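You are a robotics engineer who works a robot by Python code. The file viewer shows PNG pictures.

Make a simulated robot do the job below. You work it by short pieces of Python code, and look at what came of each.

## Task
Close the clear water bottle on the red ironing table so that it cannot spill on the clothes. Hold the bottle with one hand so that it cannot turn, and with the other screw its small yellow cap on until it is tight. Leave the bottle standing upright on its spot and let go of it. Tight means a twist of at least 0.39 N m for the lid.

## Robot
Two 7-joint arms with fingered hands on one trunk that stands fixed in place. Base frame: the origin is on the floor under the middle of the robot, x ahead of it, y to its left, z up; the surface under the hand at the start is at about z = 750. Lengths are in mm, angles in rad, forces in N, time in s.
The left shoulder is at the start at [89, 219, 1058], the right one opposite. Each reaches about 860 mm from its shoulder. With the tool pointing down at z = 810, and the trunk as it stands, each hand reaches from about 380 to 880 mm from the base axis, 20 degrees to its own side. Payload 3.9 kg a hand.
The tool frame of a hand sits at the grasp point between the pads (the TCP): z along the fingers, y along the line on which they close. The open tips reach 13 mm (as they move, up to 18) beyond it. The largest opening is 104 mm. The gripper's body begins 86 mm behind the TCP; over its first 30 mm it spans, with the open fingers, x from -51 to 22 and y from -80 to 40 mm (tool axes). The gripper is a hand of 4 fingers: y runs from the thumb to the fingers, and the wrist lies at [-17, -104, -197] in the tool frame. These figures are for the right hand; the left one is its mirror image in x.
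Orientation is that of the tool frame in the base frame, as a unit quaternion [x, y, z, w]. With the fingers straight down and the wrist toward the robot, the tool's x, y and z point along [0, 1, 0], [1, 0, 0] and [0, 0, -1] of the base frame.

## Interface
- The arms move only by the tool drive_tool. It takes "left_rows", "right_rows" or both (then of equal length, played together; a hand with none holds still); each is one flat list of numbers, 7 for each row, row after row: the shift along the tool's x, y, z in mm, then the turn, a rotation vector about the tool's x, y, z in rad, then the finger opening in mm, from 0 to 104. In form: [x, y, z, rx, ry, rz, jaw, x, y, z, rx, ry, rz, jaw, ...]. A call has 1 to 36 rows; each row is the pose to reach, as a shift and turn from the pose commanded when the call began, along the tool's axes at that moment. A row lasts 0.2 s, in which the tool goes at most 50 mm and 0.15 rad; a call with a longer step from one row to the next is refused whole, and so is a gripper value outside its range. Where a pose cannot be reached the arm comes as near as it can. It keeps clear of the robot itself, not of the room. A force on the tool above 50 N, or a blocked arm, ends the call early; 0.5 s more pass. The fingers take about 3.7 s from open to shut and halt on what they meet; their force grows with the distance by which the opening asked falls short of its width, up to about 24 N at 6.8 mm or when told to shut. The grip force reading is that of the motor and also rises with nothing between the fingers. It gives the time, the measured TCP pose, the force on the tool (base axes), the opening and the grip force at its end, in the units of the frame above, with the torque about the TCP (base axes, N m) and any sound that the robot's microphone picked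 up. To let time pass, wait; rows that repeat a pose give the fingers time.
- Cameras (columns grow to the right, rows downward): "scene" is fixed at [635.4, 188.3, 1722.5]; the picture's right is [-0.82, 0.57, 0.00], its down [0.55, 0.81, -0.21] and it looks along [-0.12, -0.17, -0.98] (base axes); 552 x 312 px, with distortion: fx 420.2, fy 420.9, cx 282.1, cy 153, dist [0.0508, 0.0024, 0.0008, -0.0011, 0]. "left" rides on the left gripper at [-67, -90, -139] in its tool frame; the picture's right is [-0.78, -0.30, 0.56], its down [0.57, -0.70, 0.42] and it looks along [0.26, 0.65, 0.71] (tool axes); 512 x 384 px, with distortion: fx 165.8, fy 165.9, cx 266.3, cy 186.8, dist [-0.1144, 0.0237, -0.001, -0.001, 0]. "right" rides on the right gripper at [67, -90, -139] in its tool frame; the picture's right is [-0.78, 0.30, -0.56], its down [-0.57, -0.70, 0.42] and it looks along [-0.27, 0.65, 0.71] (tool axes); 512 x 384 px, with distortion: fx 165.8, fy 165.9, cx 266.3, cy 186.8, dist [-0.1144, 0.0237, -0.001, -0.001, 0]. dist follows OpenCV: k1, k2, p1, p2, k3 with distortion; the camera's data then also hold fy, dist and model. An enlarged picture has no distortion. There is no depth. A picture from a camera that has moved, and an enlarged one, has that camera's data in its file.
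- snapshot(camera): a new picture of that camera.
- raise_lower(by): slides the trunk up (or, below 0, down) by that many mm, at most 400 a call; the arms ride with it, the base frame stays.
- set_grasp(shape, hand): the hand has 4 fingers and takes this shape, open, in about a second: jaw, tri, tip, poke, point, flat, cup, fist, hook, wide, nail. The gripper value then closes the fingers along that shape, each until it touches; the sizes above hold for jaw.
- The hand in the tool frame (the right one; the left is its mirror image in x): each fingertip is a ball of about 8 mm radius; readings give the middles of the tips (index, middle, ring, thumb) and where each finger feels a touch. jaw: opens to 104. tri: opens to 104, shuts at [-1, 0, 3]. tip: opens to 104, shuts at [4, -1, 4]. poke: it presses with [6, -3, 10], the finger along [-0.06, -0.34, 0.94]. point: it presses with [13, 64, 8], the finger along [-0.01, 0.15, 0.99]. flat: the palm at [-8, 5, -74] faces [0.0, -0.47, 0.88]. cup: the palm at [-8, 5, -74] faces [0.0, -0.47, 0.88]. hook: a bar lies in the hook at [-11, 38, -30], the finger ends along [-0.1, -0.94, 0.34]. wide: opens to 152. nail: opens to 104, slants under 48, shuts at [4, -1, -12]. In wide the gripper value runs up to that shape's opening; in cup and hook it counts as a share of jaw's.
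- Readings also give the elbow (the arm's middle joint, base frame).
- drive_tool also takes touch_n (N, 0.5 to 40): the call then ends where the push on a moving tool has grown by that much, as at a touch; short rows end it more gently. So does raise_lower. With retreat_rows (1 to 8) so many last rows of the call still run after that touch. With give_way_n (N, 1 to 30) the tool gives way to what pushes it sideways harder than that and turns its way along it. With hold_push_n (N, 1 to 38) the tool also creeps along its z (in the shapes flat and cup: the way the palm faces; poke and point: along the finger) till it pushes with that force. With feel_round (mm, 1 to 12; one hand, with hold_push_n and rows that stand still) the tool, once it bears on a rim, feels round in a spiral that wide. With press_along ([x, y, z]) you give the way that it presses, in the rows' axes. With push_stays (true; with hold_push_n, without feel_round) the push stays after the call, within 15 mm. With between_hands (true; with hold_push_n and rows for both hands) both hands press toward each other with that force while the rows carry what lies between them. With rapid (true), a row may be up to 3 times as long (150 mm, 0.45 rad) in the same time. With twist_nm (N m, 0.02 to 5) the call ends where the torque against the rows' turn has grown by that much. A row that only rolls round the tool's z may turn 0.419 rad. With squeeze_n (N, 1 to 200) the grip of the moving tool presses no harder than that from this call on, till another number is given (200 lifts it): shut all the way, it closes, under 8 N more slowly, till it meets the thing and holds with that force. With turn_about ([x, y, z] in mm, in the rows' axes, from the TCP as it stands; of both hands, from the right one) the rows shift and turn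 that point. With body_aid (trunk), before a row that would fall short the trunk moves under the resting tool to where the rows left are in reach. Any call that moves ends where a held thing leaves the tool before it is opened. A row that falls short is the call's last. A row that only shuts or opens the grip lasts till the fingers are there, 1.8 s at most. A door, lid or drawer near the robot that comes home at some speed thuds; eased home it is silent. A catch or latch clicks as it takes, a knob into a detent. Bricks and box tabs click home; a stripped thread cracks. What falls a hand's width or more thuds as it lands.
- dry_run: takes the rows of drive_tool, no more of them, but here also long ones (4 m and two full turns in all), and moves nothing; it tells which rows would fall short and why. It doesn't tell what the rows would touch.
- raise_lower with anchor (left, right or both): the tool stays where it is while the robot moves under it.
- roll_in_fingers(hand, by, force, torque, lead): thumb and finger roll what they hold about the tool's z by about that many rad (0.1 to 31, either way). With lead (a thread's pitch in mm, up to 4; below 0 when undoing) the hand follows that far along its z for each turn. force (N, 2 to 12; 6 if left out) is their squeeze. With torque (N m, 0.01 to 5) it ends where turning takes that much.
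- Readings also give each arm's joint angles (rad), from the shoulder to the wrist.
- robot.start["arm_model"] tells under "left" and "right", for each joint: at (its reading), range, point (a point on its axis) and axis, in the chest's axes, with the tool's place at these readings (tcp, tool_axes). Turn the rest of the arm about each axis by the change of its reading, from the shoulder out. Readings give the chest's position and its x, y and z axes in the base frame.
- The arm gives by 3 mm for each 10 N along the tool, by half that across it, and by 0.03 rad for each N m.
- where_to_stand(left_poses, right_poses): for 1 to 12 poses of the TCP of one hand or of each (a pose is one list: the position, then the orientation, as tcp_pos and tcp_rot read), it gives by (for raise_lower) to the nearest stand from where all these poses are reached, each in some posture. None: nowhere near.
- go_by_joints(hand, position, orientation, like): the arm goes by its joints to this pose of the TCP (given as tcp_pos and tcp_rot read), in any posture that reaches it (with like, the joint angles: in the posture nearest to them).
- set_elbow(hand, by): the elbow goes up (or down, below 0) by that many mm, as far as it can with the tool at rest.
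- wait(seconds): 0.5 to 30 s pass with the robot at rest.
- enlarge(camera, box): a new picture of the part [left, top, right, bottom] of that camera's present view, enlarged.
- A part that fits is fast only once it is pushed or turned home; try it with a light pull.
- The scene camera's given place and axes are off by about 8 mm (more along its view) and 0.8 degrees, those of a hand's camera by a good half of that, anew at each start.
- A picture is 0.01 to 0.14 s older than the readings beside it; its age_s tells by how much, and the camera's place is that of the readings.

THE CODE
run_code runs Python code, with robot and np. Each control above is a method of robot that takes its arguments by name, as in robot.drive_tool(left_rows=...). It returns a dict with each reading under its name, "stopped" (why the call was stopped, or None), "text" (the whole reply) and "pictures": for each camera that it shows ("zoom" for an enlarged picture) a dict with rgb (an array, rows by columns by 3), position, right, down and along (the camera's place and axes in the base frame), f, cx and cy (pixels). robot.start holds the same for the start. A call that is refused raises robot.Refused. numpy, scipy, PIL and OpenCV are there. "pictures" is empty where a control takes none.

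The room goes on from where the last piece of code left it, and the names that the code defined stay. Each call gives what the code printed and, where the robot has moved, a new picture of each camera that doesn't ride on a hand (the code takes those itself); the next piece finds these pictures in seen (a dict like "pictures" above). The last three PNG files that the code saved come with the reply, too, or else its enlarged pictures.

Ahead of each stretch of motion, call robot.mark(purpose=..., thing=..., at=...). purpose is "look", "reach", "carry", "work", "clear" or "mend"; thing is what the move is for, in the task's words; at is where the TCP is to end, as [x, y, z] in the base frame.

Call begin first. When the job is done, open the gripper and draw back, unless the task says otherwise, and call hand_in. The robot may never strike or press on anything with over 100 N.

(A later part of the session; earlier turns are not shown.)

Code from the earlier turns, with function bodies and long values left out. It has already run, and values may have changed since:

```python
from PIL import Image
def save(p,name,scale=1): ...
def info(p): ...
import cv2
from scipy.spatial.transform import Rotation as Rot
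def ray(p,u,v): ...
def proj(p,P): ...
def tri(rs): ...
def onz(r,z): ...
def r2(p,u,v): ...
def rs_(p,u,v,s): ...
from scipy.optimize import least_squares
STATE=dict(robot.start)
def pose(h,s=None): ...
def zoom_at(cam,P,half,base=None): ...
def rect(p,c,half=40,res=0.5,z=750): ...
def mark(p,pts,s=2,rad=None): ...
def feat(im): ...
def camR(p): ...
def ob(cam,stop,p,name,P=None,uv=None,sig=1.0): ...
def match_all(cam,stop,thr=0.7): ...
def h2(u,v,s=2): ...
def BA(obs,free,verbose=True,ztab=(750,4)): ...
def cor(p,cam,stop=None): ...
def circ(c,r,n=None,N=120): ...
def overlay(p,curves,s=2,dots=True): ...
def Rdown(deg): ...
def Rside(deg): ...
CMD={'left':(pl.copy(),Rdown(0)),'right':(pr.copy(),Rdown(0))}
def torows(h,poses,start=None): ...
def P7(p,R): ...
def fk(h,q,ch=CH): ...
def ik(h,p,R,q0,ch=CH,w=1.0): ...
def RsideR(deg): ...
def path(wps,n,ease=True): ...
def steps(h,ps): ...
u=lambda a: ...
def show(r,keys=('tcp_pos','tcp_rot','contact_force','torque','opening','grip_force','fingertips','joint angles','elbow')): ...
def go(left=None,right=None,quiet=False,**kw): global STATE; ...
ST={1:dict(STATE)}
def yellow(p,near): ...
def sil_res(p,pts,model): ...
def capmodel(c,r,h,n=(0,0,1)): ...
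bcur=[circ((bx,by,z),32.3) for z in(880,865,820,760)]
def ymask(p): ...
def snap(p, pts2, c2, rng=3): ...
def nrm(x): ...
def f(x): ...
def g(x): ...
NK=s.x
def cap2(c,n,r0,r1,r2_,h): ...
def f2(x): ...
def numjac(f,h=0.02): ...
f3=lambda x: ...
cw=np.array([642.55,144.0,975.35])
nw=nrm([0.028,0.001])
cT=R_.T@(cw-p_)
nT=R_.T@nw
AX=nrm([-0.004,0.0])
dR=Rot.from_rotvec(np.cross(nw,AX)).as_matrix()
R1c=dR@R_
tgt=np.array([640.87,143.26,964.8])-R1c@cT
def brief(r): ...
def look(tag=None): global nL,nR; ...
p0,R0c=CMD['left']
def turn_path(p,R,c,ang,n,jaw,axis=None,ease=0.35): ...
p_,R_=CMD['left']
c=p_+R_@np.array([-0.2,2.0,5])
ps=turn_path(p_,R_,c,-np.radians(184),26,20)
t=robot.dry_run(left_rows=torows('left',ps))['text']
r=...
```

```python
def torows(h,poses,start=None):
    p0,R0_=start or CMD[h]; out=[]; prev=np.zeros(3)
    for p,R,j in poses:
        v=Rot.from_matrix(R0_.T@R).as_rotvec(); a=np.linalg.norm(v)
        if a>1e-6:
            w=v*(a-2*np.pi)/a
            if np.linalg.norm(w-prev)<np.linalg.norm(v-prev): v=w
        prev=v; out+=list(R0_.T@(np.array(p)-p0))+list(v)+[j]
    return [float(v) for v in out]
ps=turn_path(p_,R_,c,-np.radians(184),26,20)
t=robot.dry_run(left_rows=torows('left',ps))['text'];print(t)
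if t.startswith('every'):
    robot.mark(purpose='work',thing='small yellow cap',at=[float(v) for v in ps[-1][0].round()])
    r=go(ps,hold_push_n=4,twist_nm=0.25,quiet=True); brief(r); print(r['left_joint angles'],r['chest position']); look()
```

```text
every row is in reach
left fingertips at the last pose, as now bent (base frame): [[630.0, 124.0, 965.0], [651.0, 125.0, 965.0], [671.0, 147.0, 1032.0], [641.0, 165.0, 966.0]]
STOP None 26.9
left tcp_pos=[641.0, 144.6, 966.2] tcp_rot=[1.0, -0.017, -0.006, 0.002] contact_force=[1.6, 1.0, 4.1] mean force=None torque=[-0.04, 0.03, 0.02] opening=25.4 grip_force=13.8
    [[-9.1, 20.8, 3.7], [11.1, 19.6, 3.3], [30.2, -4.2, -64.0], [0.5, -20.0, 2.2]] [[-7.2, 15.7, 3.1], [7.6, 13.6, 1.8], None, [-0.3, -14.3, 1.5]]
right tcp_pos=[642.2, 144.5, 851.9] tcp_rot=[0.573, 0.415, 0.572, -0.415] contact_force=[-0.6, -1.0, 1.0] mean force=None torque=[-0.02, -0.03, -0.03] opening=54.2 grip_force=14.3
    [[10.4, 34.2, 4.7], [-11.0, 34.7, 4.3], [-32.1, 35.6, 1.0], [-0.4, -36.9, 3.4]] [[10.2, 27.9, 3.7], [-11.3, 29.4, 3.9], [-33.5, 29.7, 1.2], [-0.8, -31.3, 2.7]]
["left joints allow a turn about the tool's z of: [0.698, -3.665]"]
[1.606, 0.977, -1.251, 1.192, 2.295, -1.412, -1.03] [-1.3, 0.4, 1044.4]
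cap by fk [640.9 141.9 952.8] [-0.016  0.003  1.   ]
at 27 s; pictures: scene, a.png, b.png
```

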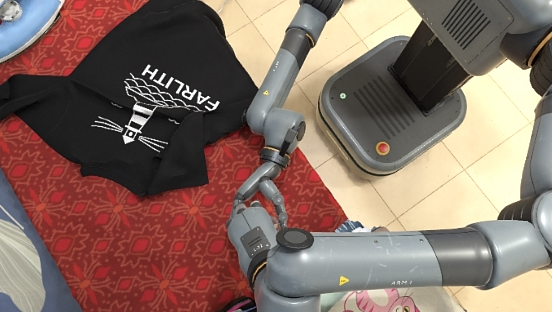

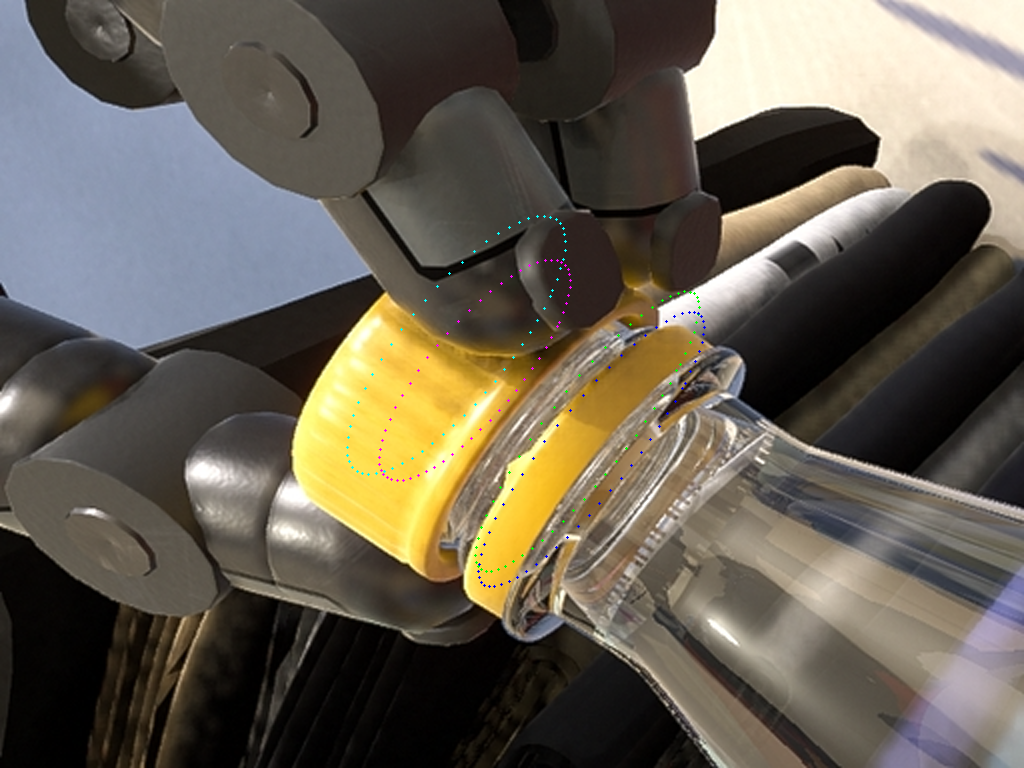

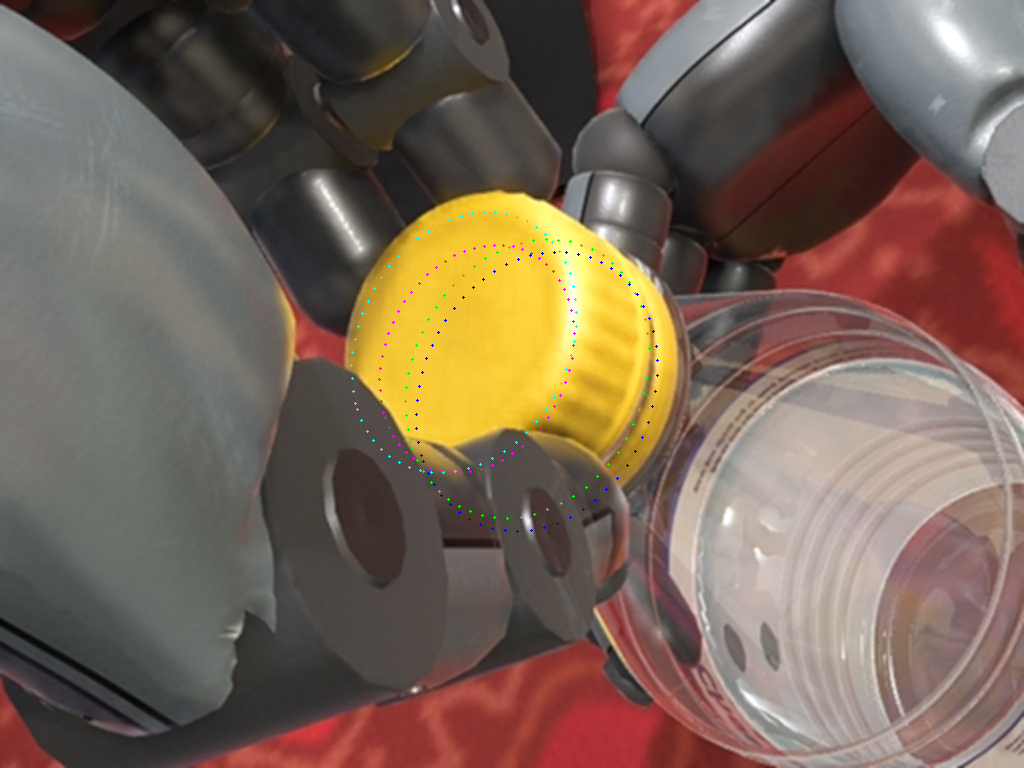

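```python
def yaw_of(R): return np.degrees(np.arctan2(R[1,1],R[0,1]))
def back_path(p,R,p1,yaw1,n,jaw):
    y0=yaw_of(R); tl_=Rot.from_matrix(R@Rdown(y0).T).as_rotvec()
    t=np.arange(1,n+1)/n; t=.7*t+.3*(3*t**2-2*t**3); out=[]
    off=np.array([0,2.0,0]); c0=p+R@off; c1=np.array(p1)+Rdown(yaw1)@off
    for s in t:
        Rr_=Rot.from_rotvec(tl_*(1-s)).as_matrix()@Rdown(y0+(yaw1-y0)*s); c=c0+(c1-c0)*s; c[2]=c1[2]
        out.append((c-Rr_@off,Rr_,jaw))
    return out
p_,R_=pose('left'); CMD['left']=(p_,R_)
ps=[(p_,R_,44)]+back_path(p_,R_,(640.4,140.0,968.0),92,25,44)
print(steps('left',ps)); t=robot.dry_run(left_rows=torows('left',ps))['text'];print(t)
if t.startswith('every'):
    robot.mark(purpose='work',thing='small yellow cap',at=[640,140,968])
    r=go(ps,quiet=True); brief(r); print(r['left_joint angles'],r['chest position']); look()
```

```text
(np.float64(1.8), np.float64(0.148))
every row is in reach
left fingertips at the last pose, as now bent (base frame): [[648.0, 161.0, 961.0], [628.0, 159.0, 962.0], [610.0, 135.0, 1029.0], [641.0, 120.0, 962.0]]
STOP None 34.5
left tcp_pos=[640.7, 139.9, 965.0] tcp_rot=[-0.015, 1.0, 0.001, 0.0] contact_force=[0.2, 0.1, 0.5] mean force=None torque=[-0.04, 0.0, 0.02] opening=43.4 grip_force=0.1
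    [[-8.5, 30.5, 3.8], [11.1, 30.0, 3.8], [29.8, -6.6, -54.4], [-0.2, -29.3, 2.9]] None
right tcp_pos=[642.9, 145.0, 851.6] tcp_rot=[0.573, 0.415, 0.571, -0.416] contact_force=[-0.6, -0.7, 0.0] mean force=None torque=[-0.03, 0.02, 0.0] opening=54.4 grip_force=13.8
    [[10.4, 34.2, 4.7], [-11.0, 34.7, 4.3], [-32.1, 35.6, 1.0], [-0.3, -35.4, 2.1]] [[10.0, 30.4, 3.1], [-10.9, 30.4, 3.7], [-33.3, 29.7, 1.5], [-0.2, -31.1, 2.7]]
["left joints allow a turn about the tool's z of: [3.84, -0.524]"]
[2.028, 0.63, -1.878, 1.297, 1.817, -1.838, 2.466] [-0.8, 0.7, 1044.3]
cap by fk [640.5 142.6 951.6] [0.028 0.001 1.   ]
at 34 s; pictures: scene, a.png, b.png
```

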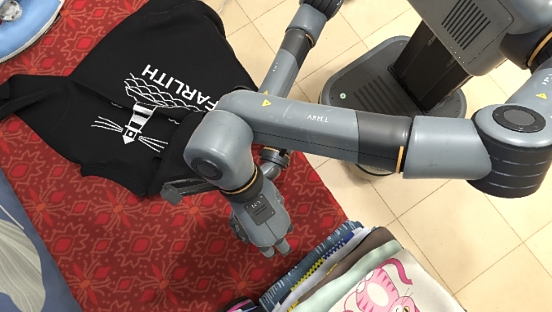

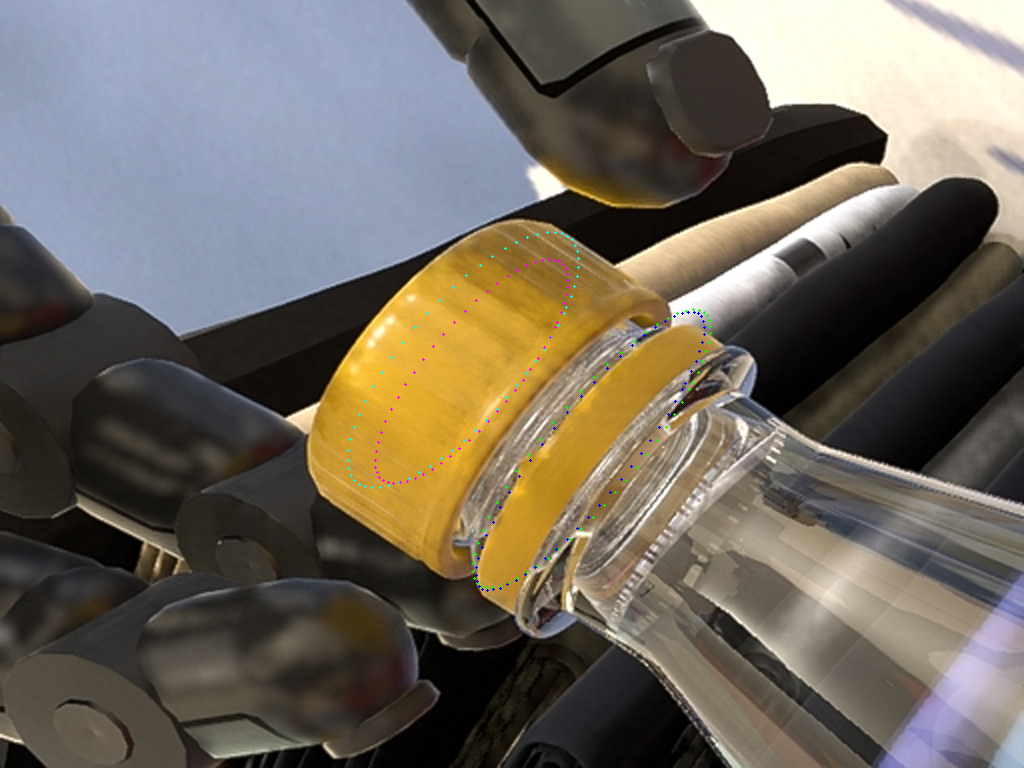

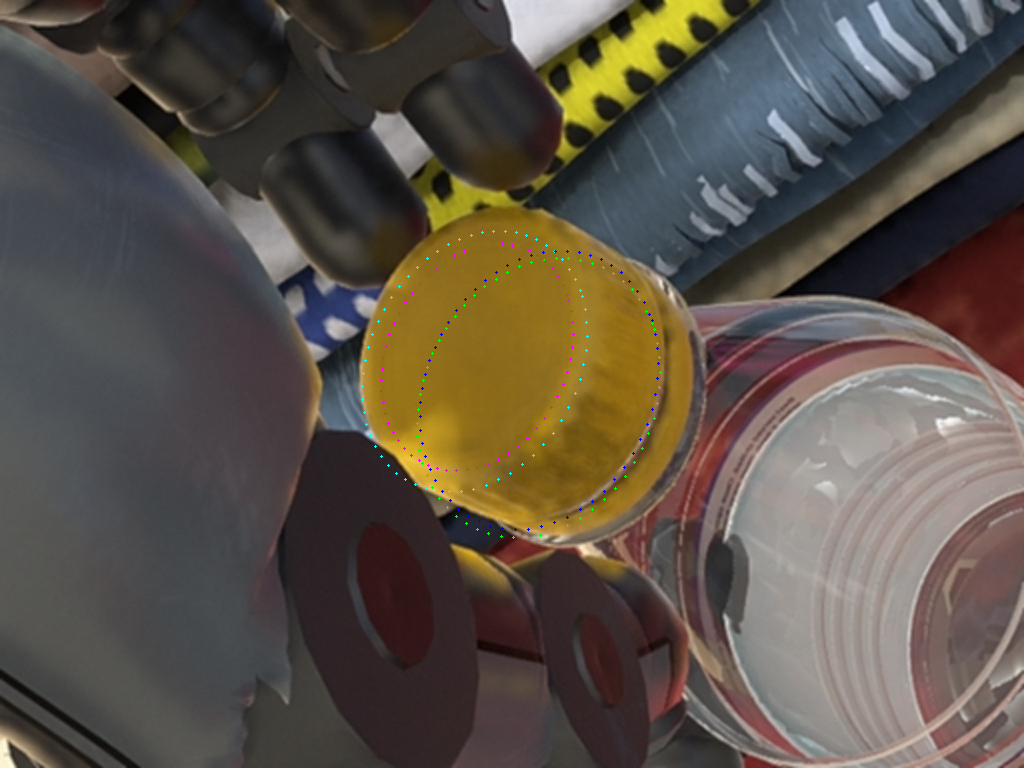

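```python
vR=cor(nR,'right',4); vL=cor(nL,'left',4)
sR_=snap(vR,[(308,455),(315,415),(340,365),(380,312),(430,262),(480,230),(520,220),(555,228),(600,257),(650,289),(668,310),(325,498),(380,535),(440,574)],(490,395))
sL_=snap(vL,[(362,370),(370,315),(400,260),(440,224),(490,208),(540,211),(590,236),(630,262),(400,462),(450,500)],(510,365))
def f4(x):
    m=cap2(x[:3]+[641,143,955],nrm(x[3:5]/100),15.65,15.65,14.85,12.8)
    return np.concatenate([sil_res(vR,sR_,m)-.5,sil_res(vL,sL_,m+[0,0,x[5]])-.5,[x[5]]])
s=least_squares(f4,np.zeros(6),jac=numjac(f4),loss='soft_l1'); print(s.x.round(2),np.abs(s.fun).mean())
p_,R_=pose('left'); print('cap in tool',R_.T@(s.x[:3]+[641,143,955+s.x[5]]-p_))
tips=[p_+R_@np.array(t) for t in STATE['left_fingertips']]
print(np.round(tips,1)); print(tri([r2(vR,355,650),r2(vL,368,225)]))
Image.fromarray(mark(vR,tips,2,8)).save('a.png')
```

```text
[ 0.64  1.85  0.13 -1.31 -0.96 -3.23] 1.293921542809994
cap in tool [-1.09091915  4.89433528 13.10672863]
[[ 648.3  170.6  961.3]
 [ 628.7  169.6  961.3]
 [ 611.1  132.3 1019.4]
 [ 641.8  110.6  962. ]]
(array([630.1, 169.4, 958.9]), [0.0, 0.0])
at 34 s; pictures: a.png
```

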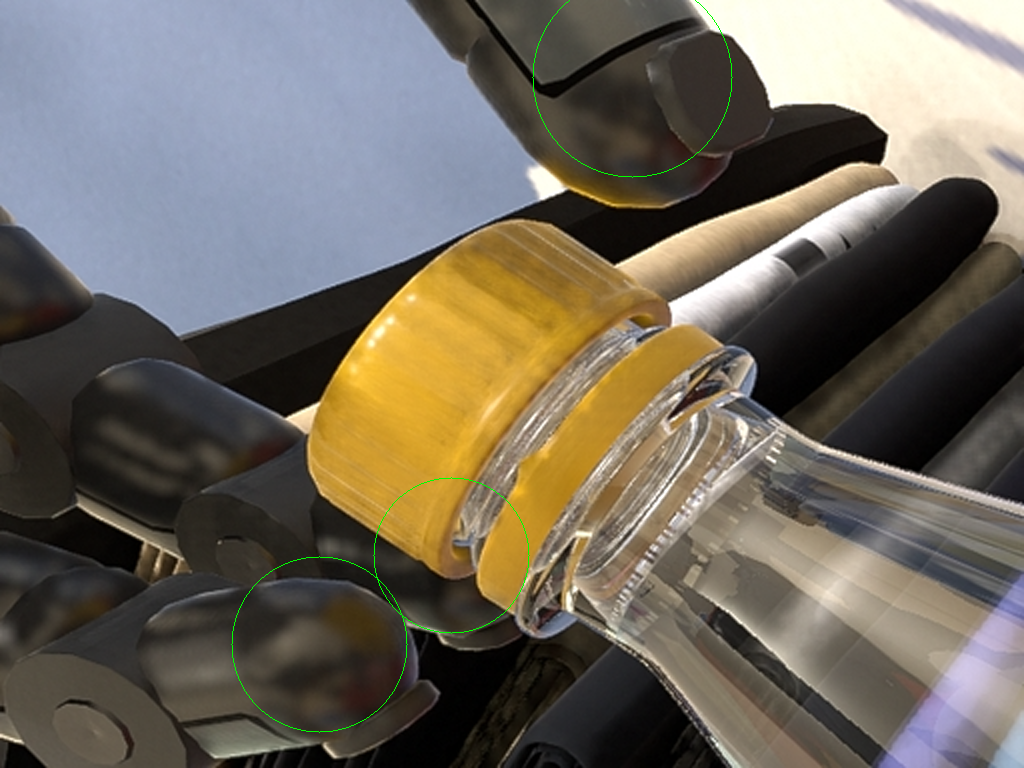

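```python
p_,R_=pose('left'); CMD['left']=(p_,R_)
r=go([(p_+np.array([0.3,1.3,1.5]),R_,36),(p_+np.array([0.3,1.3,1.5]),R_,14)],squeeze_n=24,quiet=True); brief(r)
if not r['stopped'] and 20<r['left_opening']<30 and np.linalg.norm(r['left_contact_force'])<6:
    CMD['left']=pose('left'); p_,R_=CMD['left']
    c=p_+R_@np.array([-0.2,2.0,5])
    ps=turn_path(p_,R_,c,-np.radians(184),28,14,axis=np.array([0,0,1.]))
    t=robot.dry_run(left_rows=torows('left',ps))['text'];print(t)
    if t.startswith('every'):
        robot.mark(purpose='work',thing='small yellow cap',at=[float(v) for v in ps[-1][0].round()])
        r=go(ps,hold_push_n=3,twist_nm=0.22,quiet=True); brief(r); print(r['left_joint angles'],yaw_of(pose('left')[1]))
look()
```

```text
STOP None 35.9
left tcp_pos=[640.6, 141.9, 966.1] tcp_rot=[-0.015, 1.0, 0.002, 0.0] contact_force=[0.1, -1.0, 0.0] mean force=None torque=[0.03, 0.02, 0.01] opening=22.4 grip_force=23.8
    [[-9.3, 20.0, 3.8], [11.5, 18.6, 3.8], [30.3, -7.4, -59.6], [-0.1, -18.9, 1.5]] [[-7.6, 15.5, 3.5], [9.5, 13.9, 3.3], None, [-0.1, -14.1, 1.5]]
right tcp_pos=[642.9, 145.2, 851.6] tcp_rot=[0.572, 0.415, 0.572, -0.416] contact_force=[0.9, 1.1, 0.8] mean force=None torque=[0.01, -0.01, -0.01] opening=54.4 grip_force=14.4
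    [[10.4, 34.2, 4.7], [-11.0, 34.7, 4.3], [-32.1, 35.6, 1.0], [-0.3, -35.4, 2.1]] [[9.7, 30.2, 4.2], [-10.2, 29.5, 4.6], [-33.2, 30.7, 1.2], [-0.3, -31.1, 2.6]]
["left joints allow a turn about the tool's z of: [3.84, -0.524]"]
every row is in reach
left fingertips at the last pose, as now bent (base frame): [[631.0, 126.0, 962.0], [651.0, 126.0, 962.0], [671.0, 151.0, 1026.0], [641.0, 164.0, 964.0]]
STOP stopped in row 14 (left hand): the torque grew by the amount asked; the commanded pose is now the measured one 39.3
left tcp_pos=[638.5, 145.4, 963.9] tcp_rot=[0.638, 0.77, 0.004, -0.002] contact_force=[0.3, 0.7, -0.1] mean force=None torque=[-0.02, -0.05, 0.16] opening=23.2 grip_force=24.1
    [[-8.4, 21.7, 3.8], [10.8, 17.4, 3.3], [30.1, -4.2, -63.9], [-2.0, -18.6, 1.8]] [[-7.9, 16.9, 3.8], [8.1, 12.7, 2.7], None, [-3.3, -12.1, 2.1]]
right tcp_pos=[642.4, 143.9, 850.7] tcp_rot=[0.575, 0.41, 0.574, -0.413] contact_force=[0.0, 0.3, 0.8] mean force=None torque=[0.0, 0.03, -0.15] opening=54.0 grip_force=14.0
    [[10.4, 34.2, 4.7], [-11.0, 34.7, 4.3], [-32.1, 35.6, 1.0], [-0.3, -35.4, 2.1]] [[10.1, 29.6, 4.0], [-10.3, 29.9, 3.4], [-33.3, 28.6, 1.0], [-0.2, -31.2, 3.5]]
["left joints allow a turn about the tool's z of: [2.443, -1.92]", 'stopped in row 14 (left hand): the torque grew by the amount asked; the commanded pose is now the measured one']
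[1.967, 1.175, -1.805, 1.925, 1.323, -1.124, 1.421] 10.710804091152403
cap by fk [641.1 146.2 950.5] [ 0.005 -0.036  0.999]
at 39 s; pictures: scene, a.png, b.png
```

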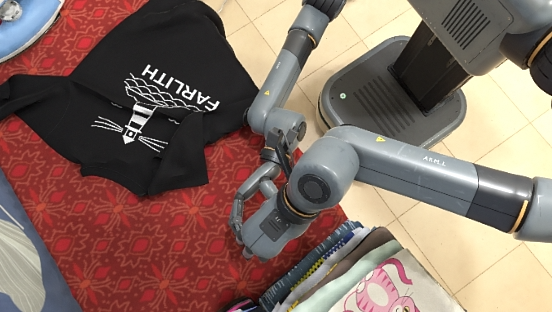

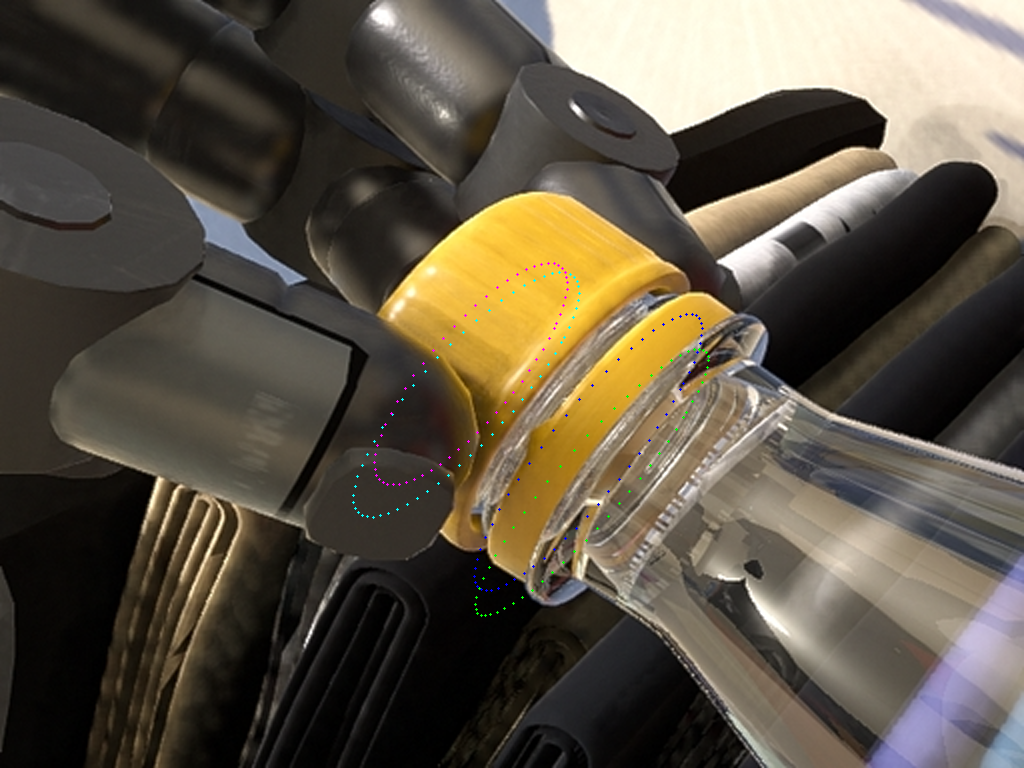

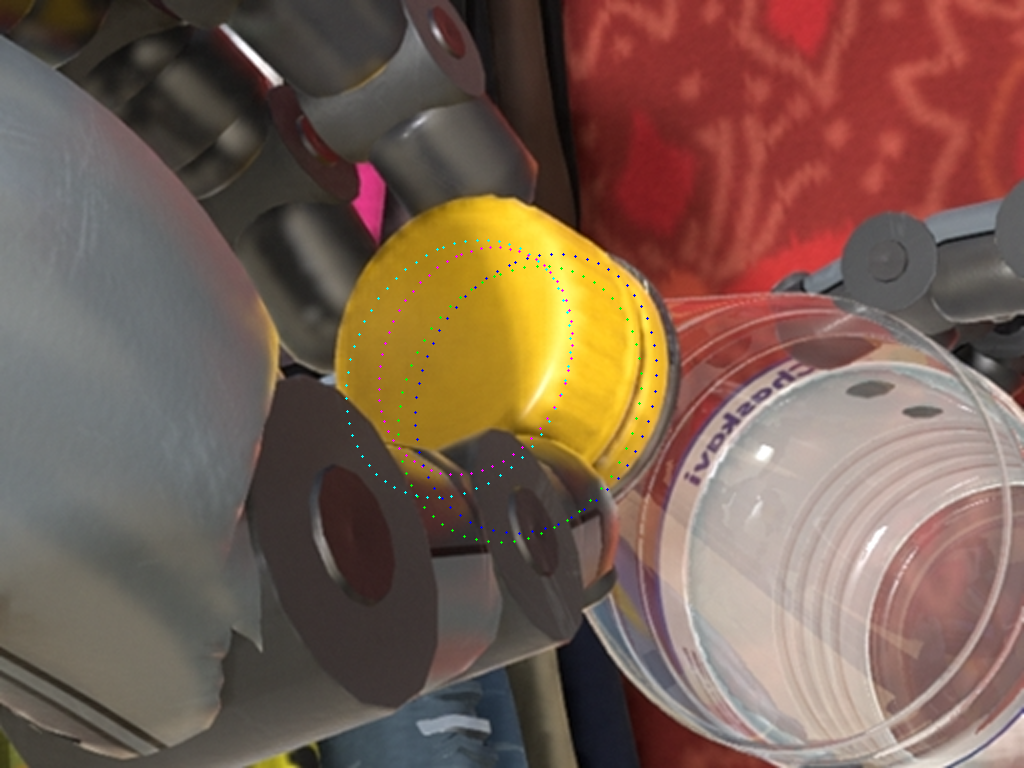

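```python
def upright(p,C,half=30,res=0.06):
    C=np.array(C,float); d=C-p['position']; d[2]=0; d/=np.linalg.norm(d); e=np.cross(d,[0,0,1.])
    g=np.arange(-half,half,res); X,Z=np.meshgrid(g,-g[len(g)//8:-len(g)//8])
    uv=proj(p,C+np.outer(X.ravel(),e)+np.outer(Z.ravel(),[0,0,1.])).astype(np.float32)
    return cv2.remap(p['rgb'],uv[:,0].reshape(X.shape),uv[:,1].reshape(X.shape),cv2.INTER_CUBIC)
vR6=vR
z7=cor(zoom_at('right',(642,143,957),43),'right',4)
Image.fromarray(upright(vR6,(641.5,143.5,957))).save('a.png');Image.fromarray(upright(z7,(641.5,143.5,957))).save('b.png')
bR=zoom_at('right',(642,143,870),140); Image.fromarray(overlay(cor(bR,'right',4),bcur)).save('c.png')
```

```text
at 39 s; pictures: a.png, b.png, c.png
```

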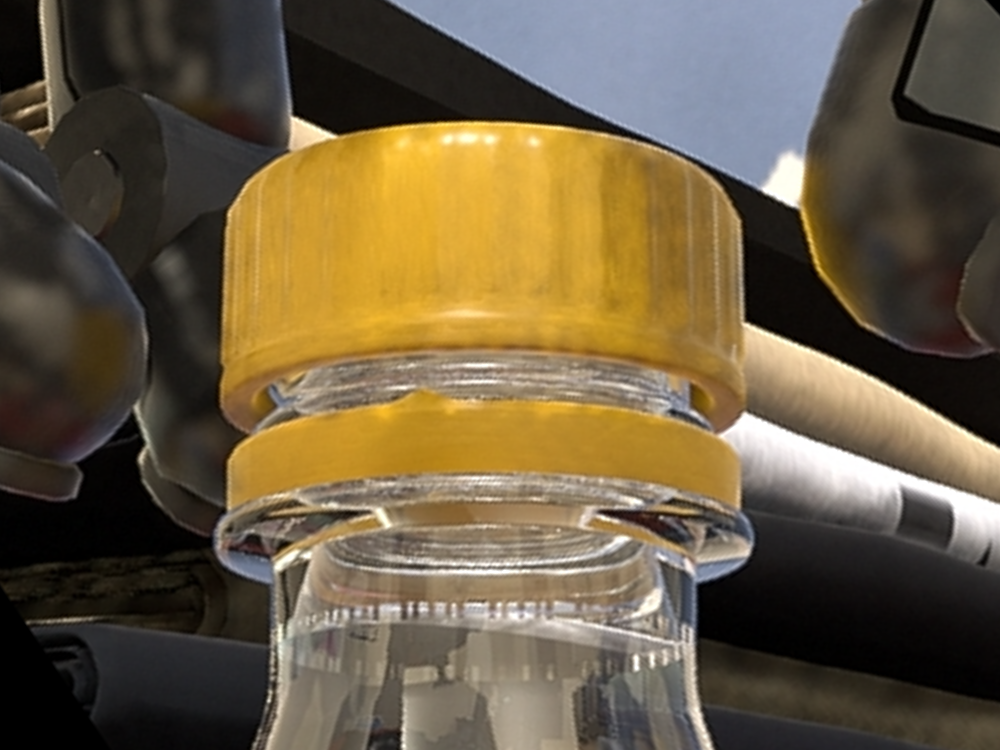

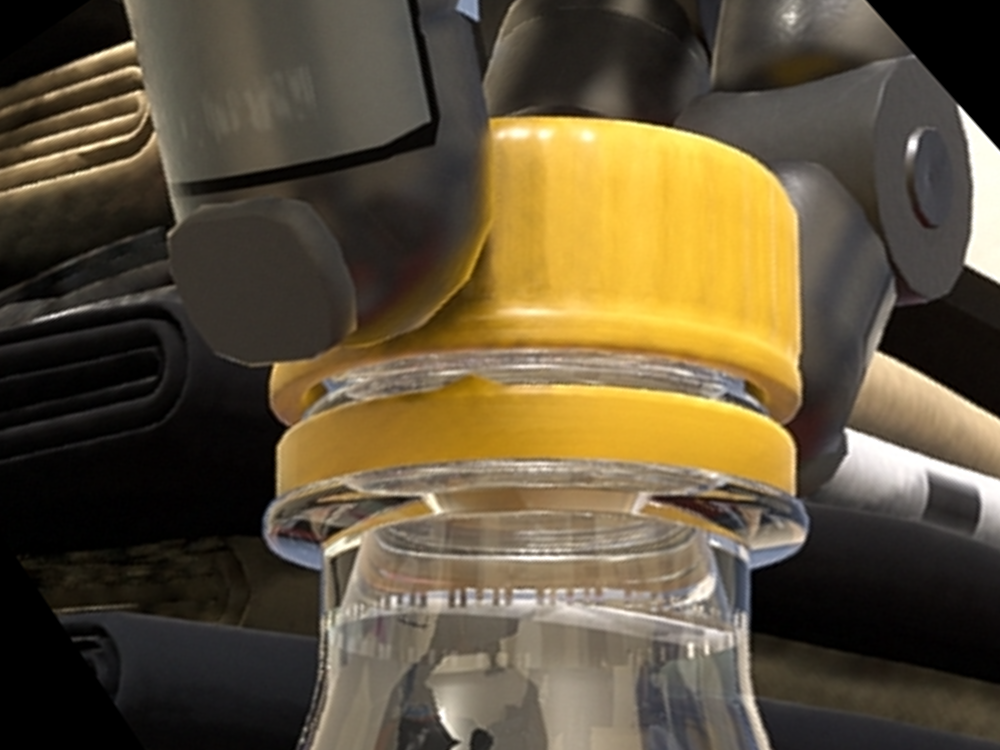

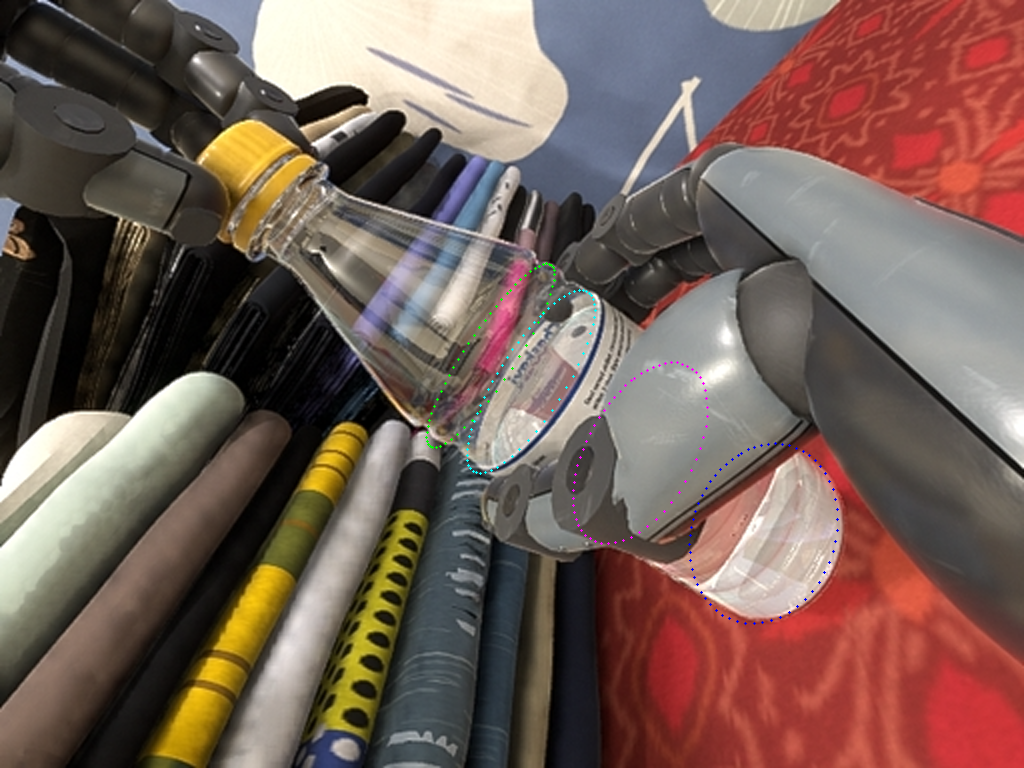

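```python
CMD['left']=pose('left'); p_,R_=CMD['left']
c=p_+R_@np.array([-0.2,2.0,5])
ps=turn_path(p_,R_,c,-0.9,30,14,axis=np.array([0,0,1.]),ease=0)
robot.mark(purpose='work',thing='small yellow cap',at=[float(v) for v in ps[-1][0].round()])
r=go(ps,twist_nm=0.36,quiet=True); brief(r); print(r['left_joint angles'],yaw_of(pose('left')[1]))
z8=cor(zoom_at('right',(642,143,957),43),'right',4)
Image.fromarray(upright(z8,(641.5,143.5,957))).save('b.png')
bR=zoom_at('right',(642,143,870),140); Image.fromarray(overlay(cor(bR,'right',4),bcur)).save('c.png')
```

```text
STOP None 49.0
left tcp_pos=[639.2, 147.1, 966.0] tcp_rot=[0.911, 0.412, 0.003, 0.005] contact_force=[2.0, -3.0, 0.4] mean force=None torque=[-0.17, -0.13, 0.17] opening=22.1 grip_force=24.0
    [[-8.4, 21.7, 3.8], [11.1, 16.8, 4.5], [30.1, -4.2, -63.9], [0.1, -18.0, 2.8]] [[-8.0, 17.6, 3.7], [8.3, 13.0, 3.3], None, [-1.3, -12.1, 1.5]]
right tcp_pos=[642.7, 146.3, 849.2] tcp_rot=[0.576, 0.412, 0.573, -0.413] contact_force=[-1.9, 4.7, 0.0] mean force=None torque=[0.0, -0.03, -0.18] opening=50.3 grip_force=1.6
    [[9.6, 30.1, 3.1], [-10.6, 31.7, 4.0], [-31.8, 30.3, 0.9], [-0.3, -35.4, 2.1]] [[10.6, 25.5, -1.1], None, None, [0.1, -33.5, -17.8]]
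["left joints allow a turn about the tool's z of: [1.571, -2.967]"]
[1.822, 1.278, -1.627, 1.782, 1.868, -0.817, 0.126] -41.33069832551413
at 49 s; pictures: scene, b.png, c.png
```

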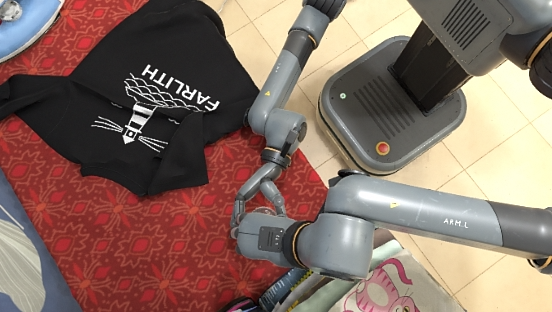

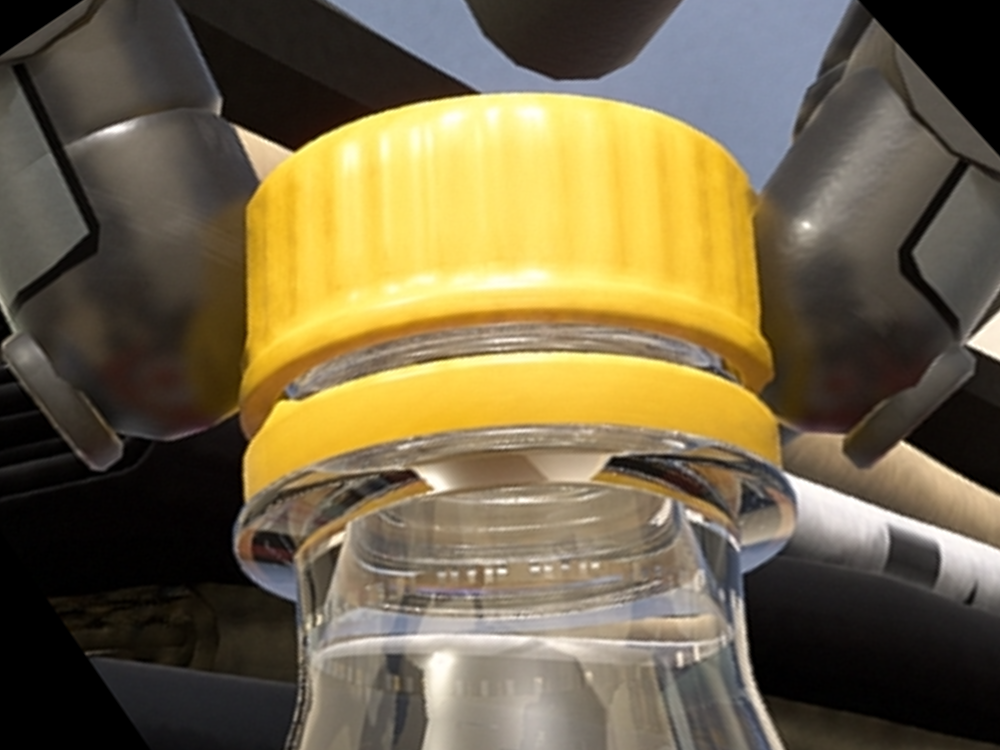

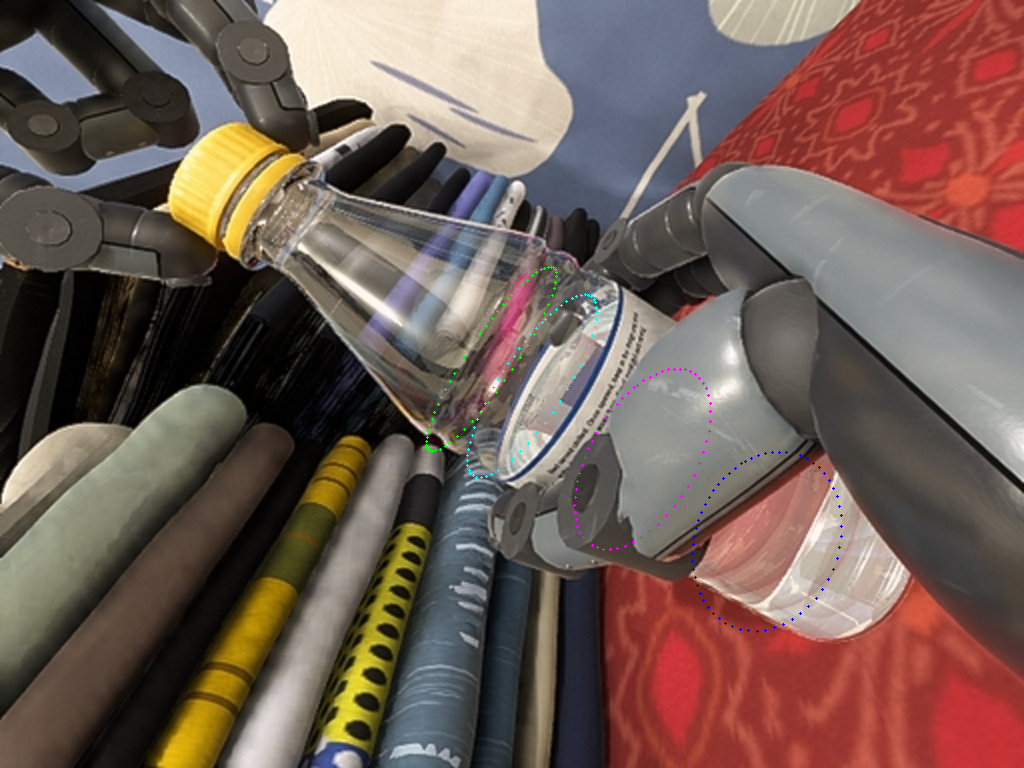

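```python
ST[8]=dict(STATE)
bL=cor(zoom_at('left',(638,130,850),75),'left',4); bR=cor(zoom_at('right',(642,143,870),140),'right',4)
save(bL,'a.png',2); save(bR,'b.png',2)
bS=cor(zoom_at('scene',(638,130,850),50),'scene'); Image.fromarray(overlay(bS,bcur)).save('c.png')
```

```text
at 49 s; pictures: a.png, b.png, c.png
```

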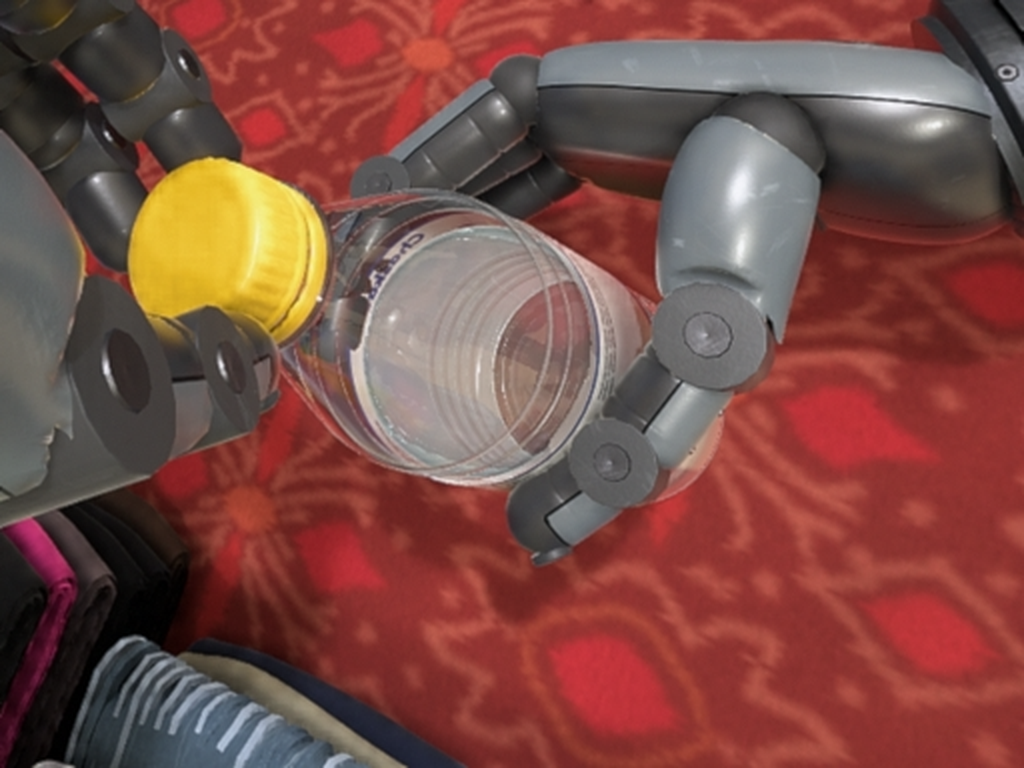

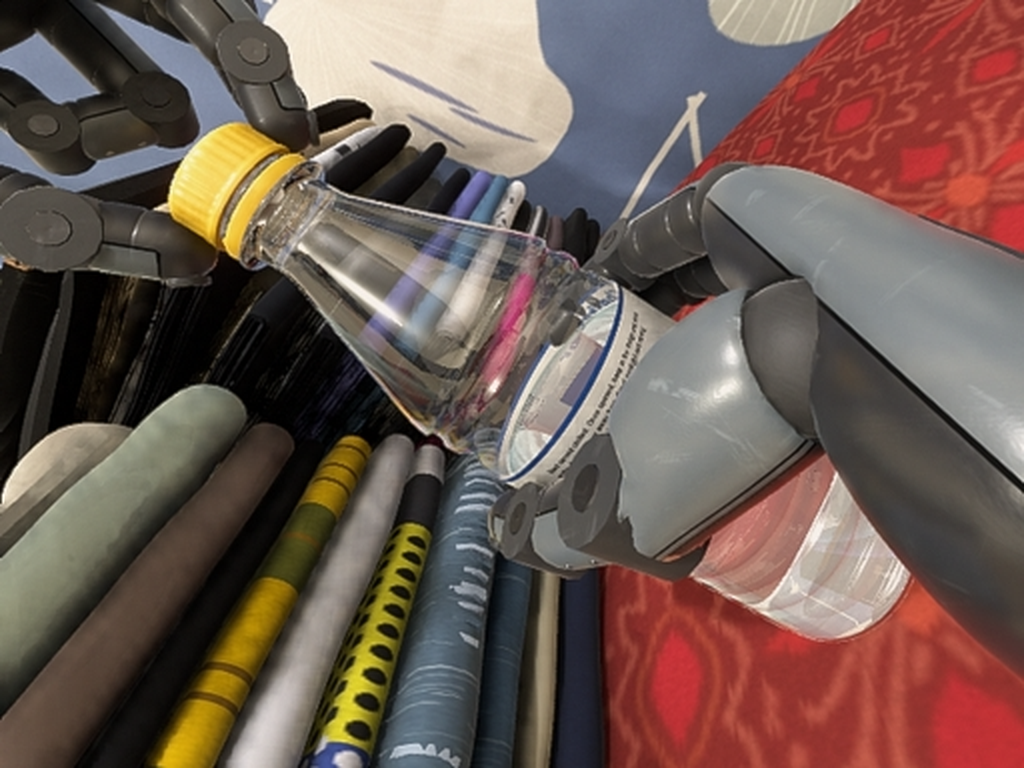

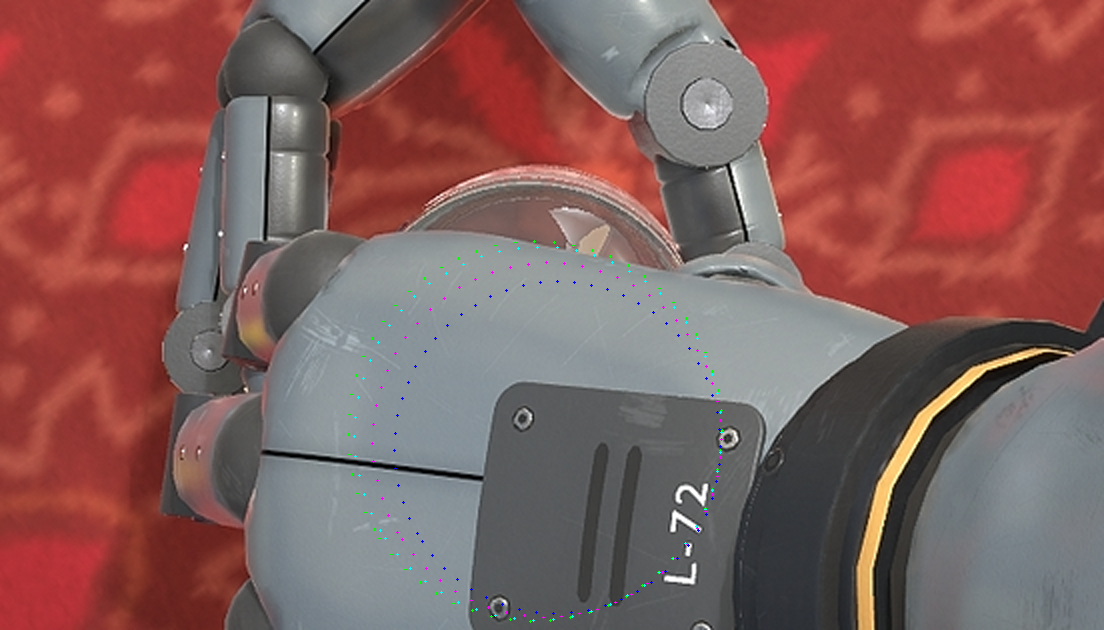

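```python
def H2(L): return np.array([h2(*q) for q in L])
labR=H2([(622,295),(622,325),(608,370),(580,420),(545,460),(515,481),(501,465),(507,425),(530,375),(560,330)])
botR=H2([(720,597),(765,620),(805,634),(840,639),(875,625),(900,598),(910,575)])
capR=H2([(169,205),(177,175),(200,142),(230,124),(250,124),(178,222),(218,248),(285,145)])
botL=H2([(722,430),(712,462),(690,488),(660,503),(650,297),(610,270)])
capL=H2([(128,255),(136,212),(165,174),(205,158),(240,162),(140,305)])
botS=H2([(545,166),(490,171),(440,194),(600,176)])
def bott(x):
    n=nrm(x[3:5]/100); top=x[:3]+[641,143,954]; return top,n
def f5(x):
    top,n=bott(x); cm=cap2(top,n,15.65,15.65,14.85,12.8)
    body=np.vstack([circ(top-n*75,32.3,n),circ(top-n*193,32.3,n),circ(top-n*198,31,n)])
    return np.concatenate([sil_res(bR,labR,circ(top-n*x[5],32,n)),sil_res(bR,botR,body),sil_res(bR,capR,cm),.5*sil_res(bL,botL,body),.3*sil_res(bL,capL,cm),sil_res(bS,botS,body)])-.5
s=least_squares(f5,np.array([0,0,0,3,10,92.]),jac=numjac(f5),loss='soft_l1'); print(s.x.round(2),np.abs(s.fun).mean())
top,n=bott(s.x); print(top,n,np.degrees(np.arccos(n[2])),'foot',top-n*203.3)
pR,RR=pose('right'); print('in right tool',RR.T@(top-n*(top[2]-pR[2])/n[2]-pR))
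cu=[circ(top,15.6,n),circ(top-n*s.x[5],32,n),circ(top-n*193,32.3,n)]
Image.fromarray(overlay(bL,cu)).save('a.png');Image.fromarray(overlay(bR,cu)).save('b.png')
```

```text
[-3.47 -3.49 -0.98  2.87  9.48 91.92] 0.7698992286277377
[637.52957652 139.51289846 953.01694303] [0.02856661 0.09428972 0.99513486] 5.654072093754463 foot [631.72198524 120.34379892 750.70602512]
in right tool [ -0.05683889  -2.40897798 -18.35695754]
at 49 s; pictures: a.png, b.png
```

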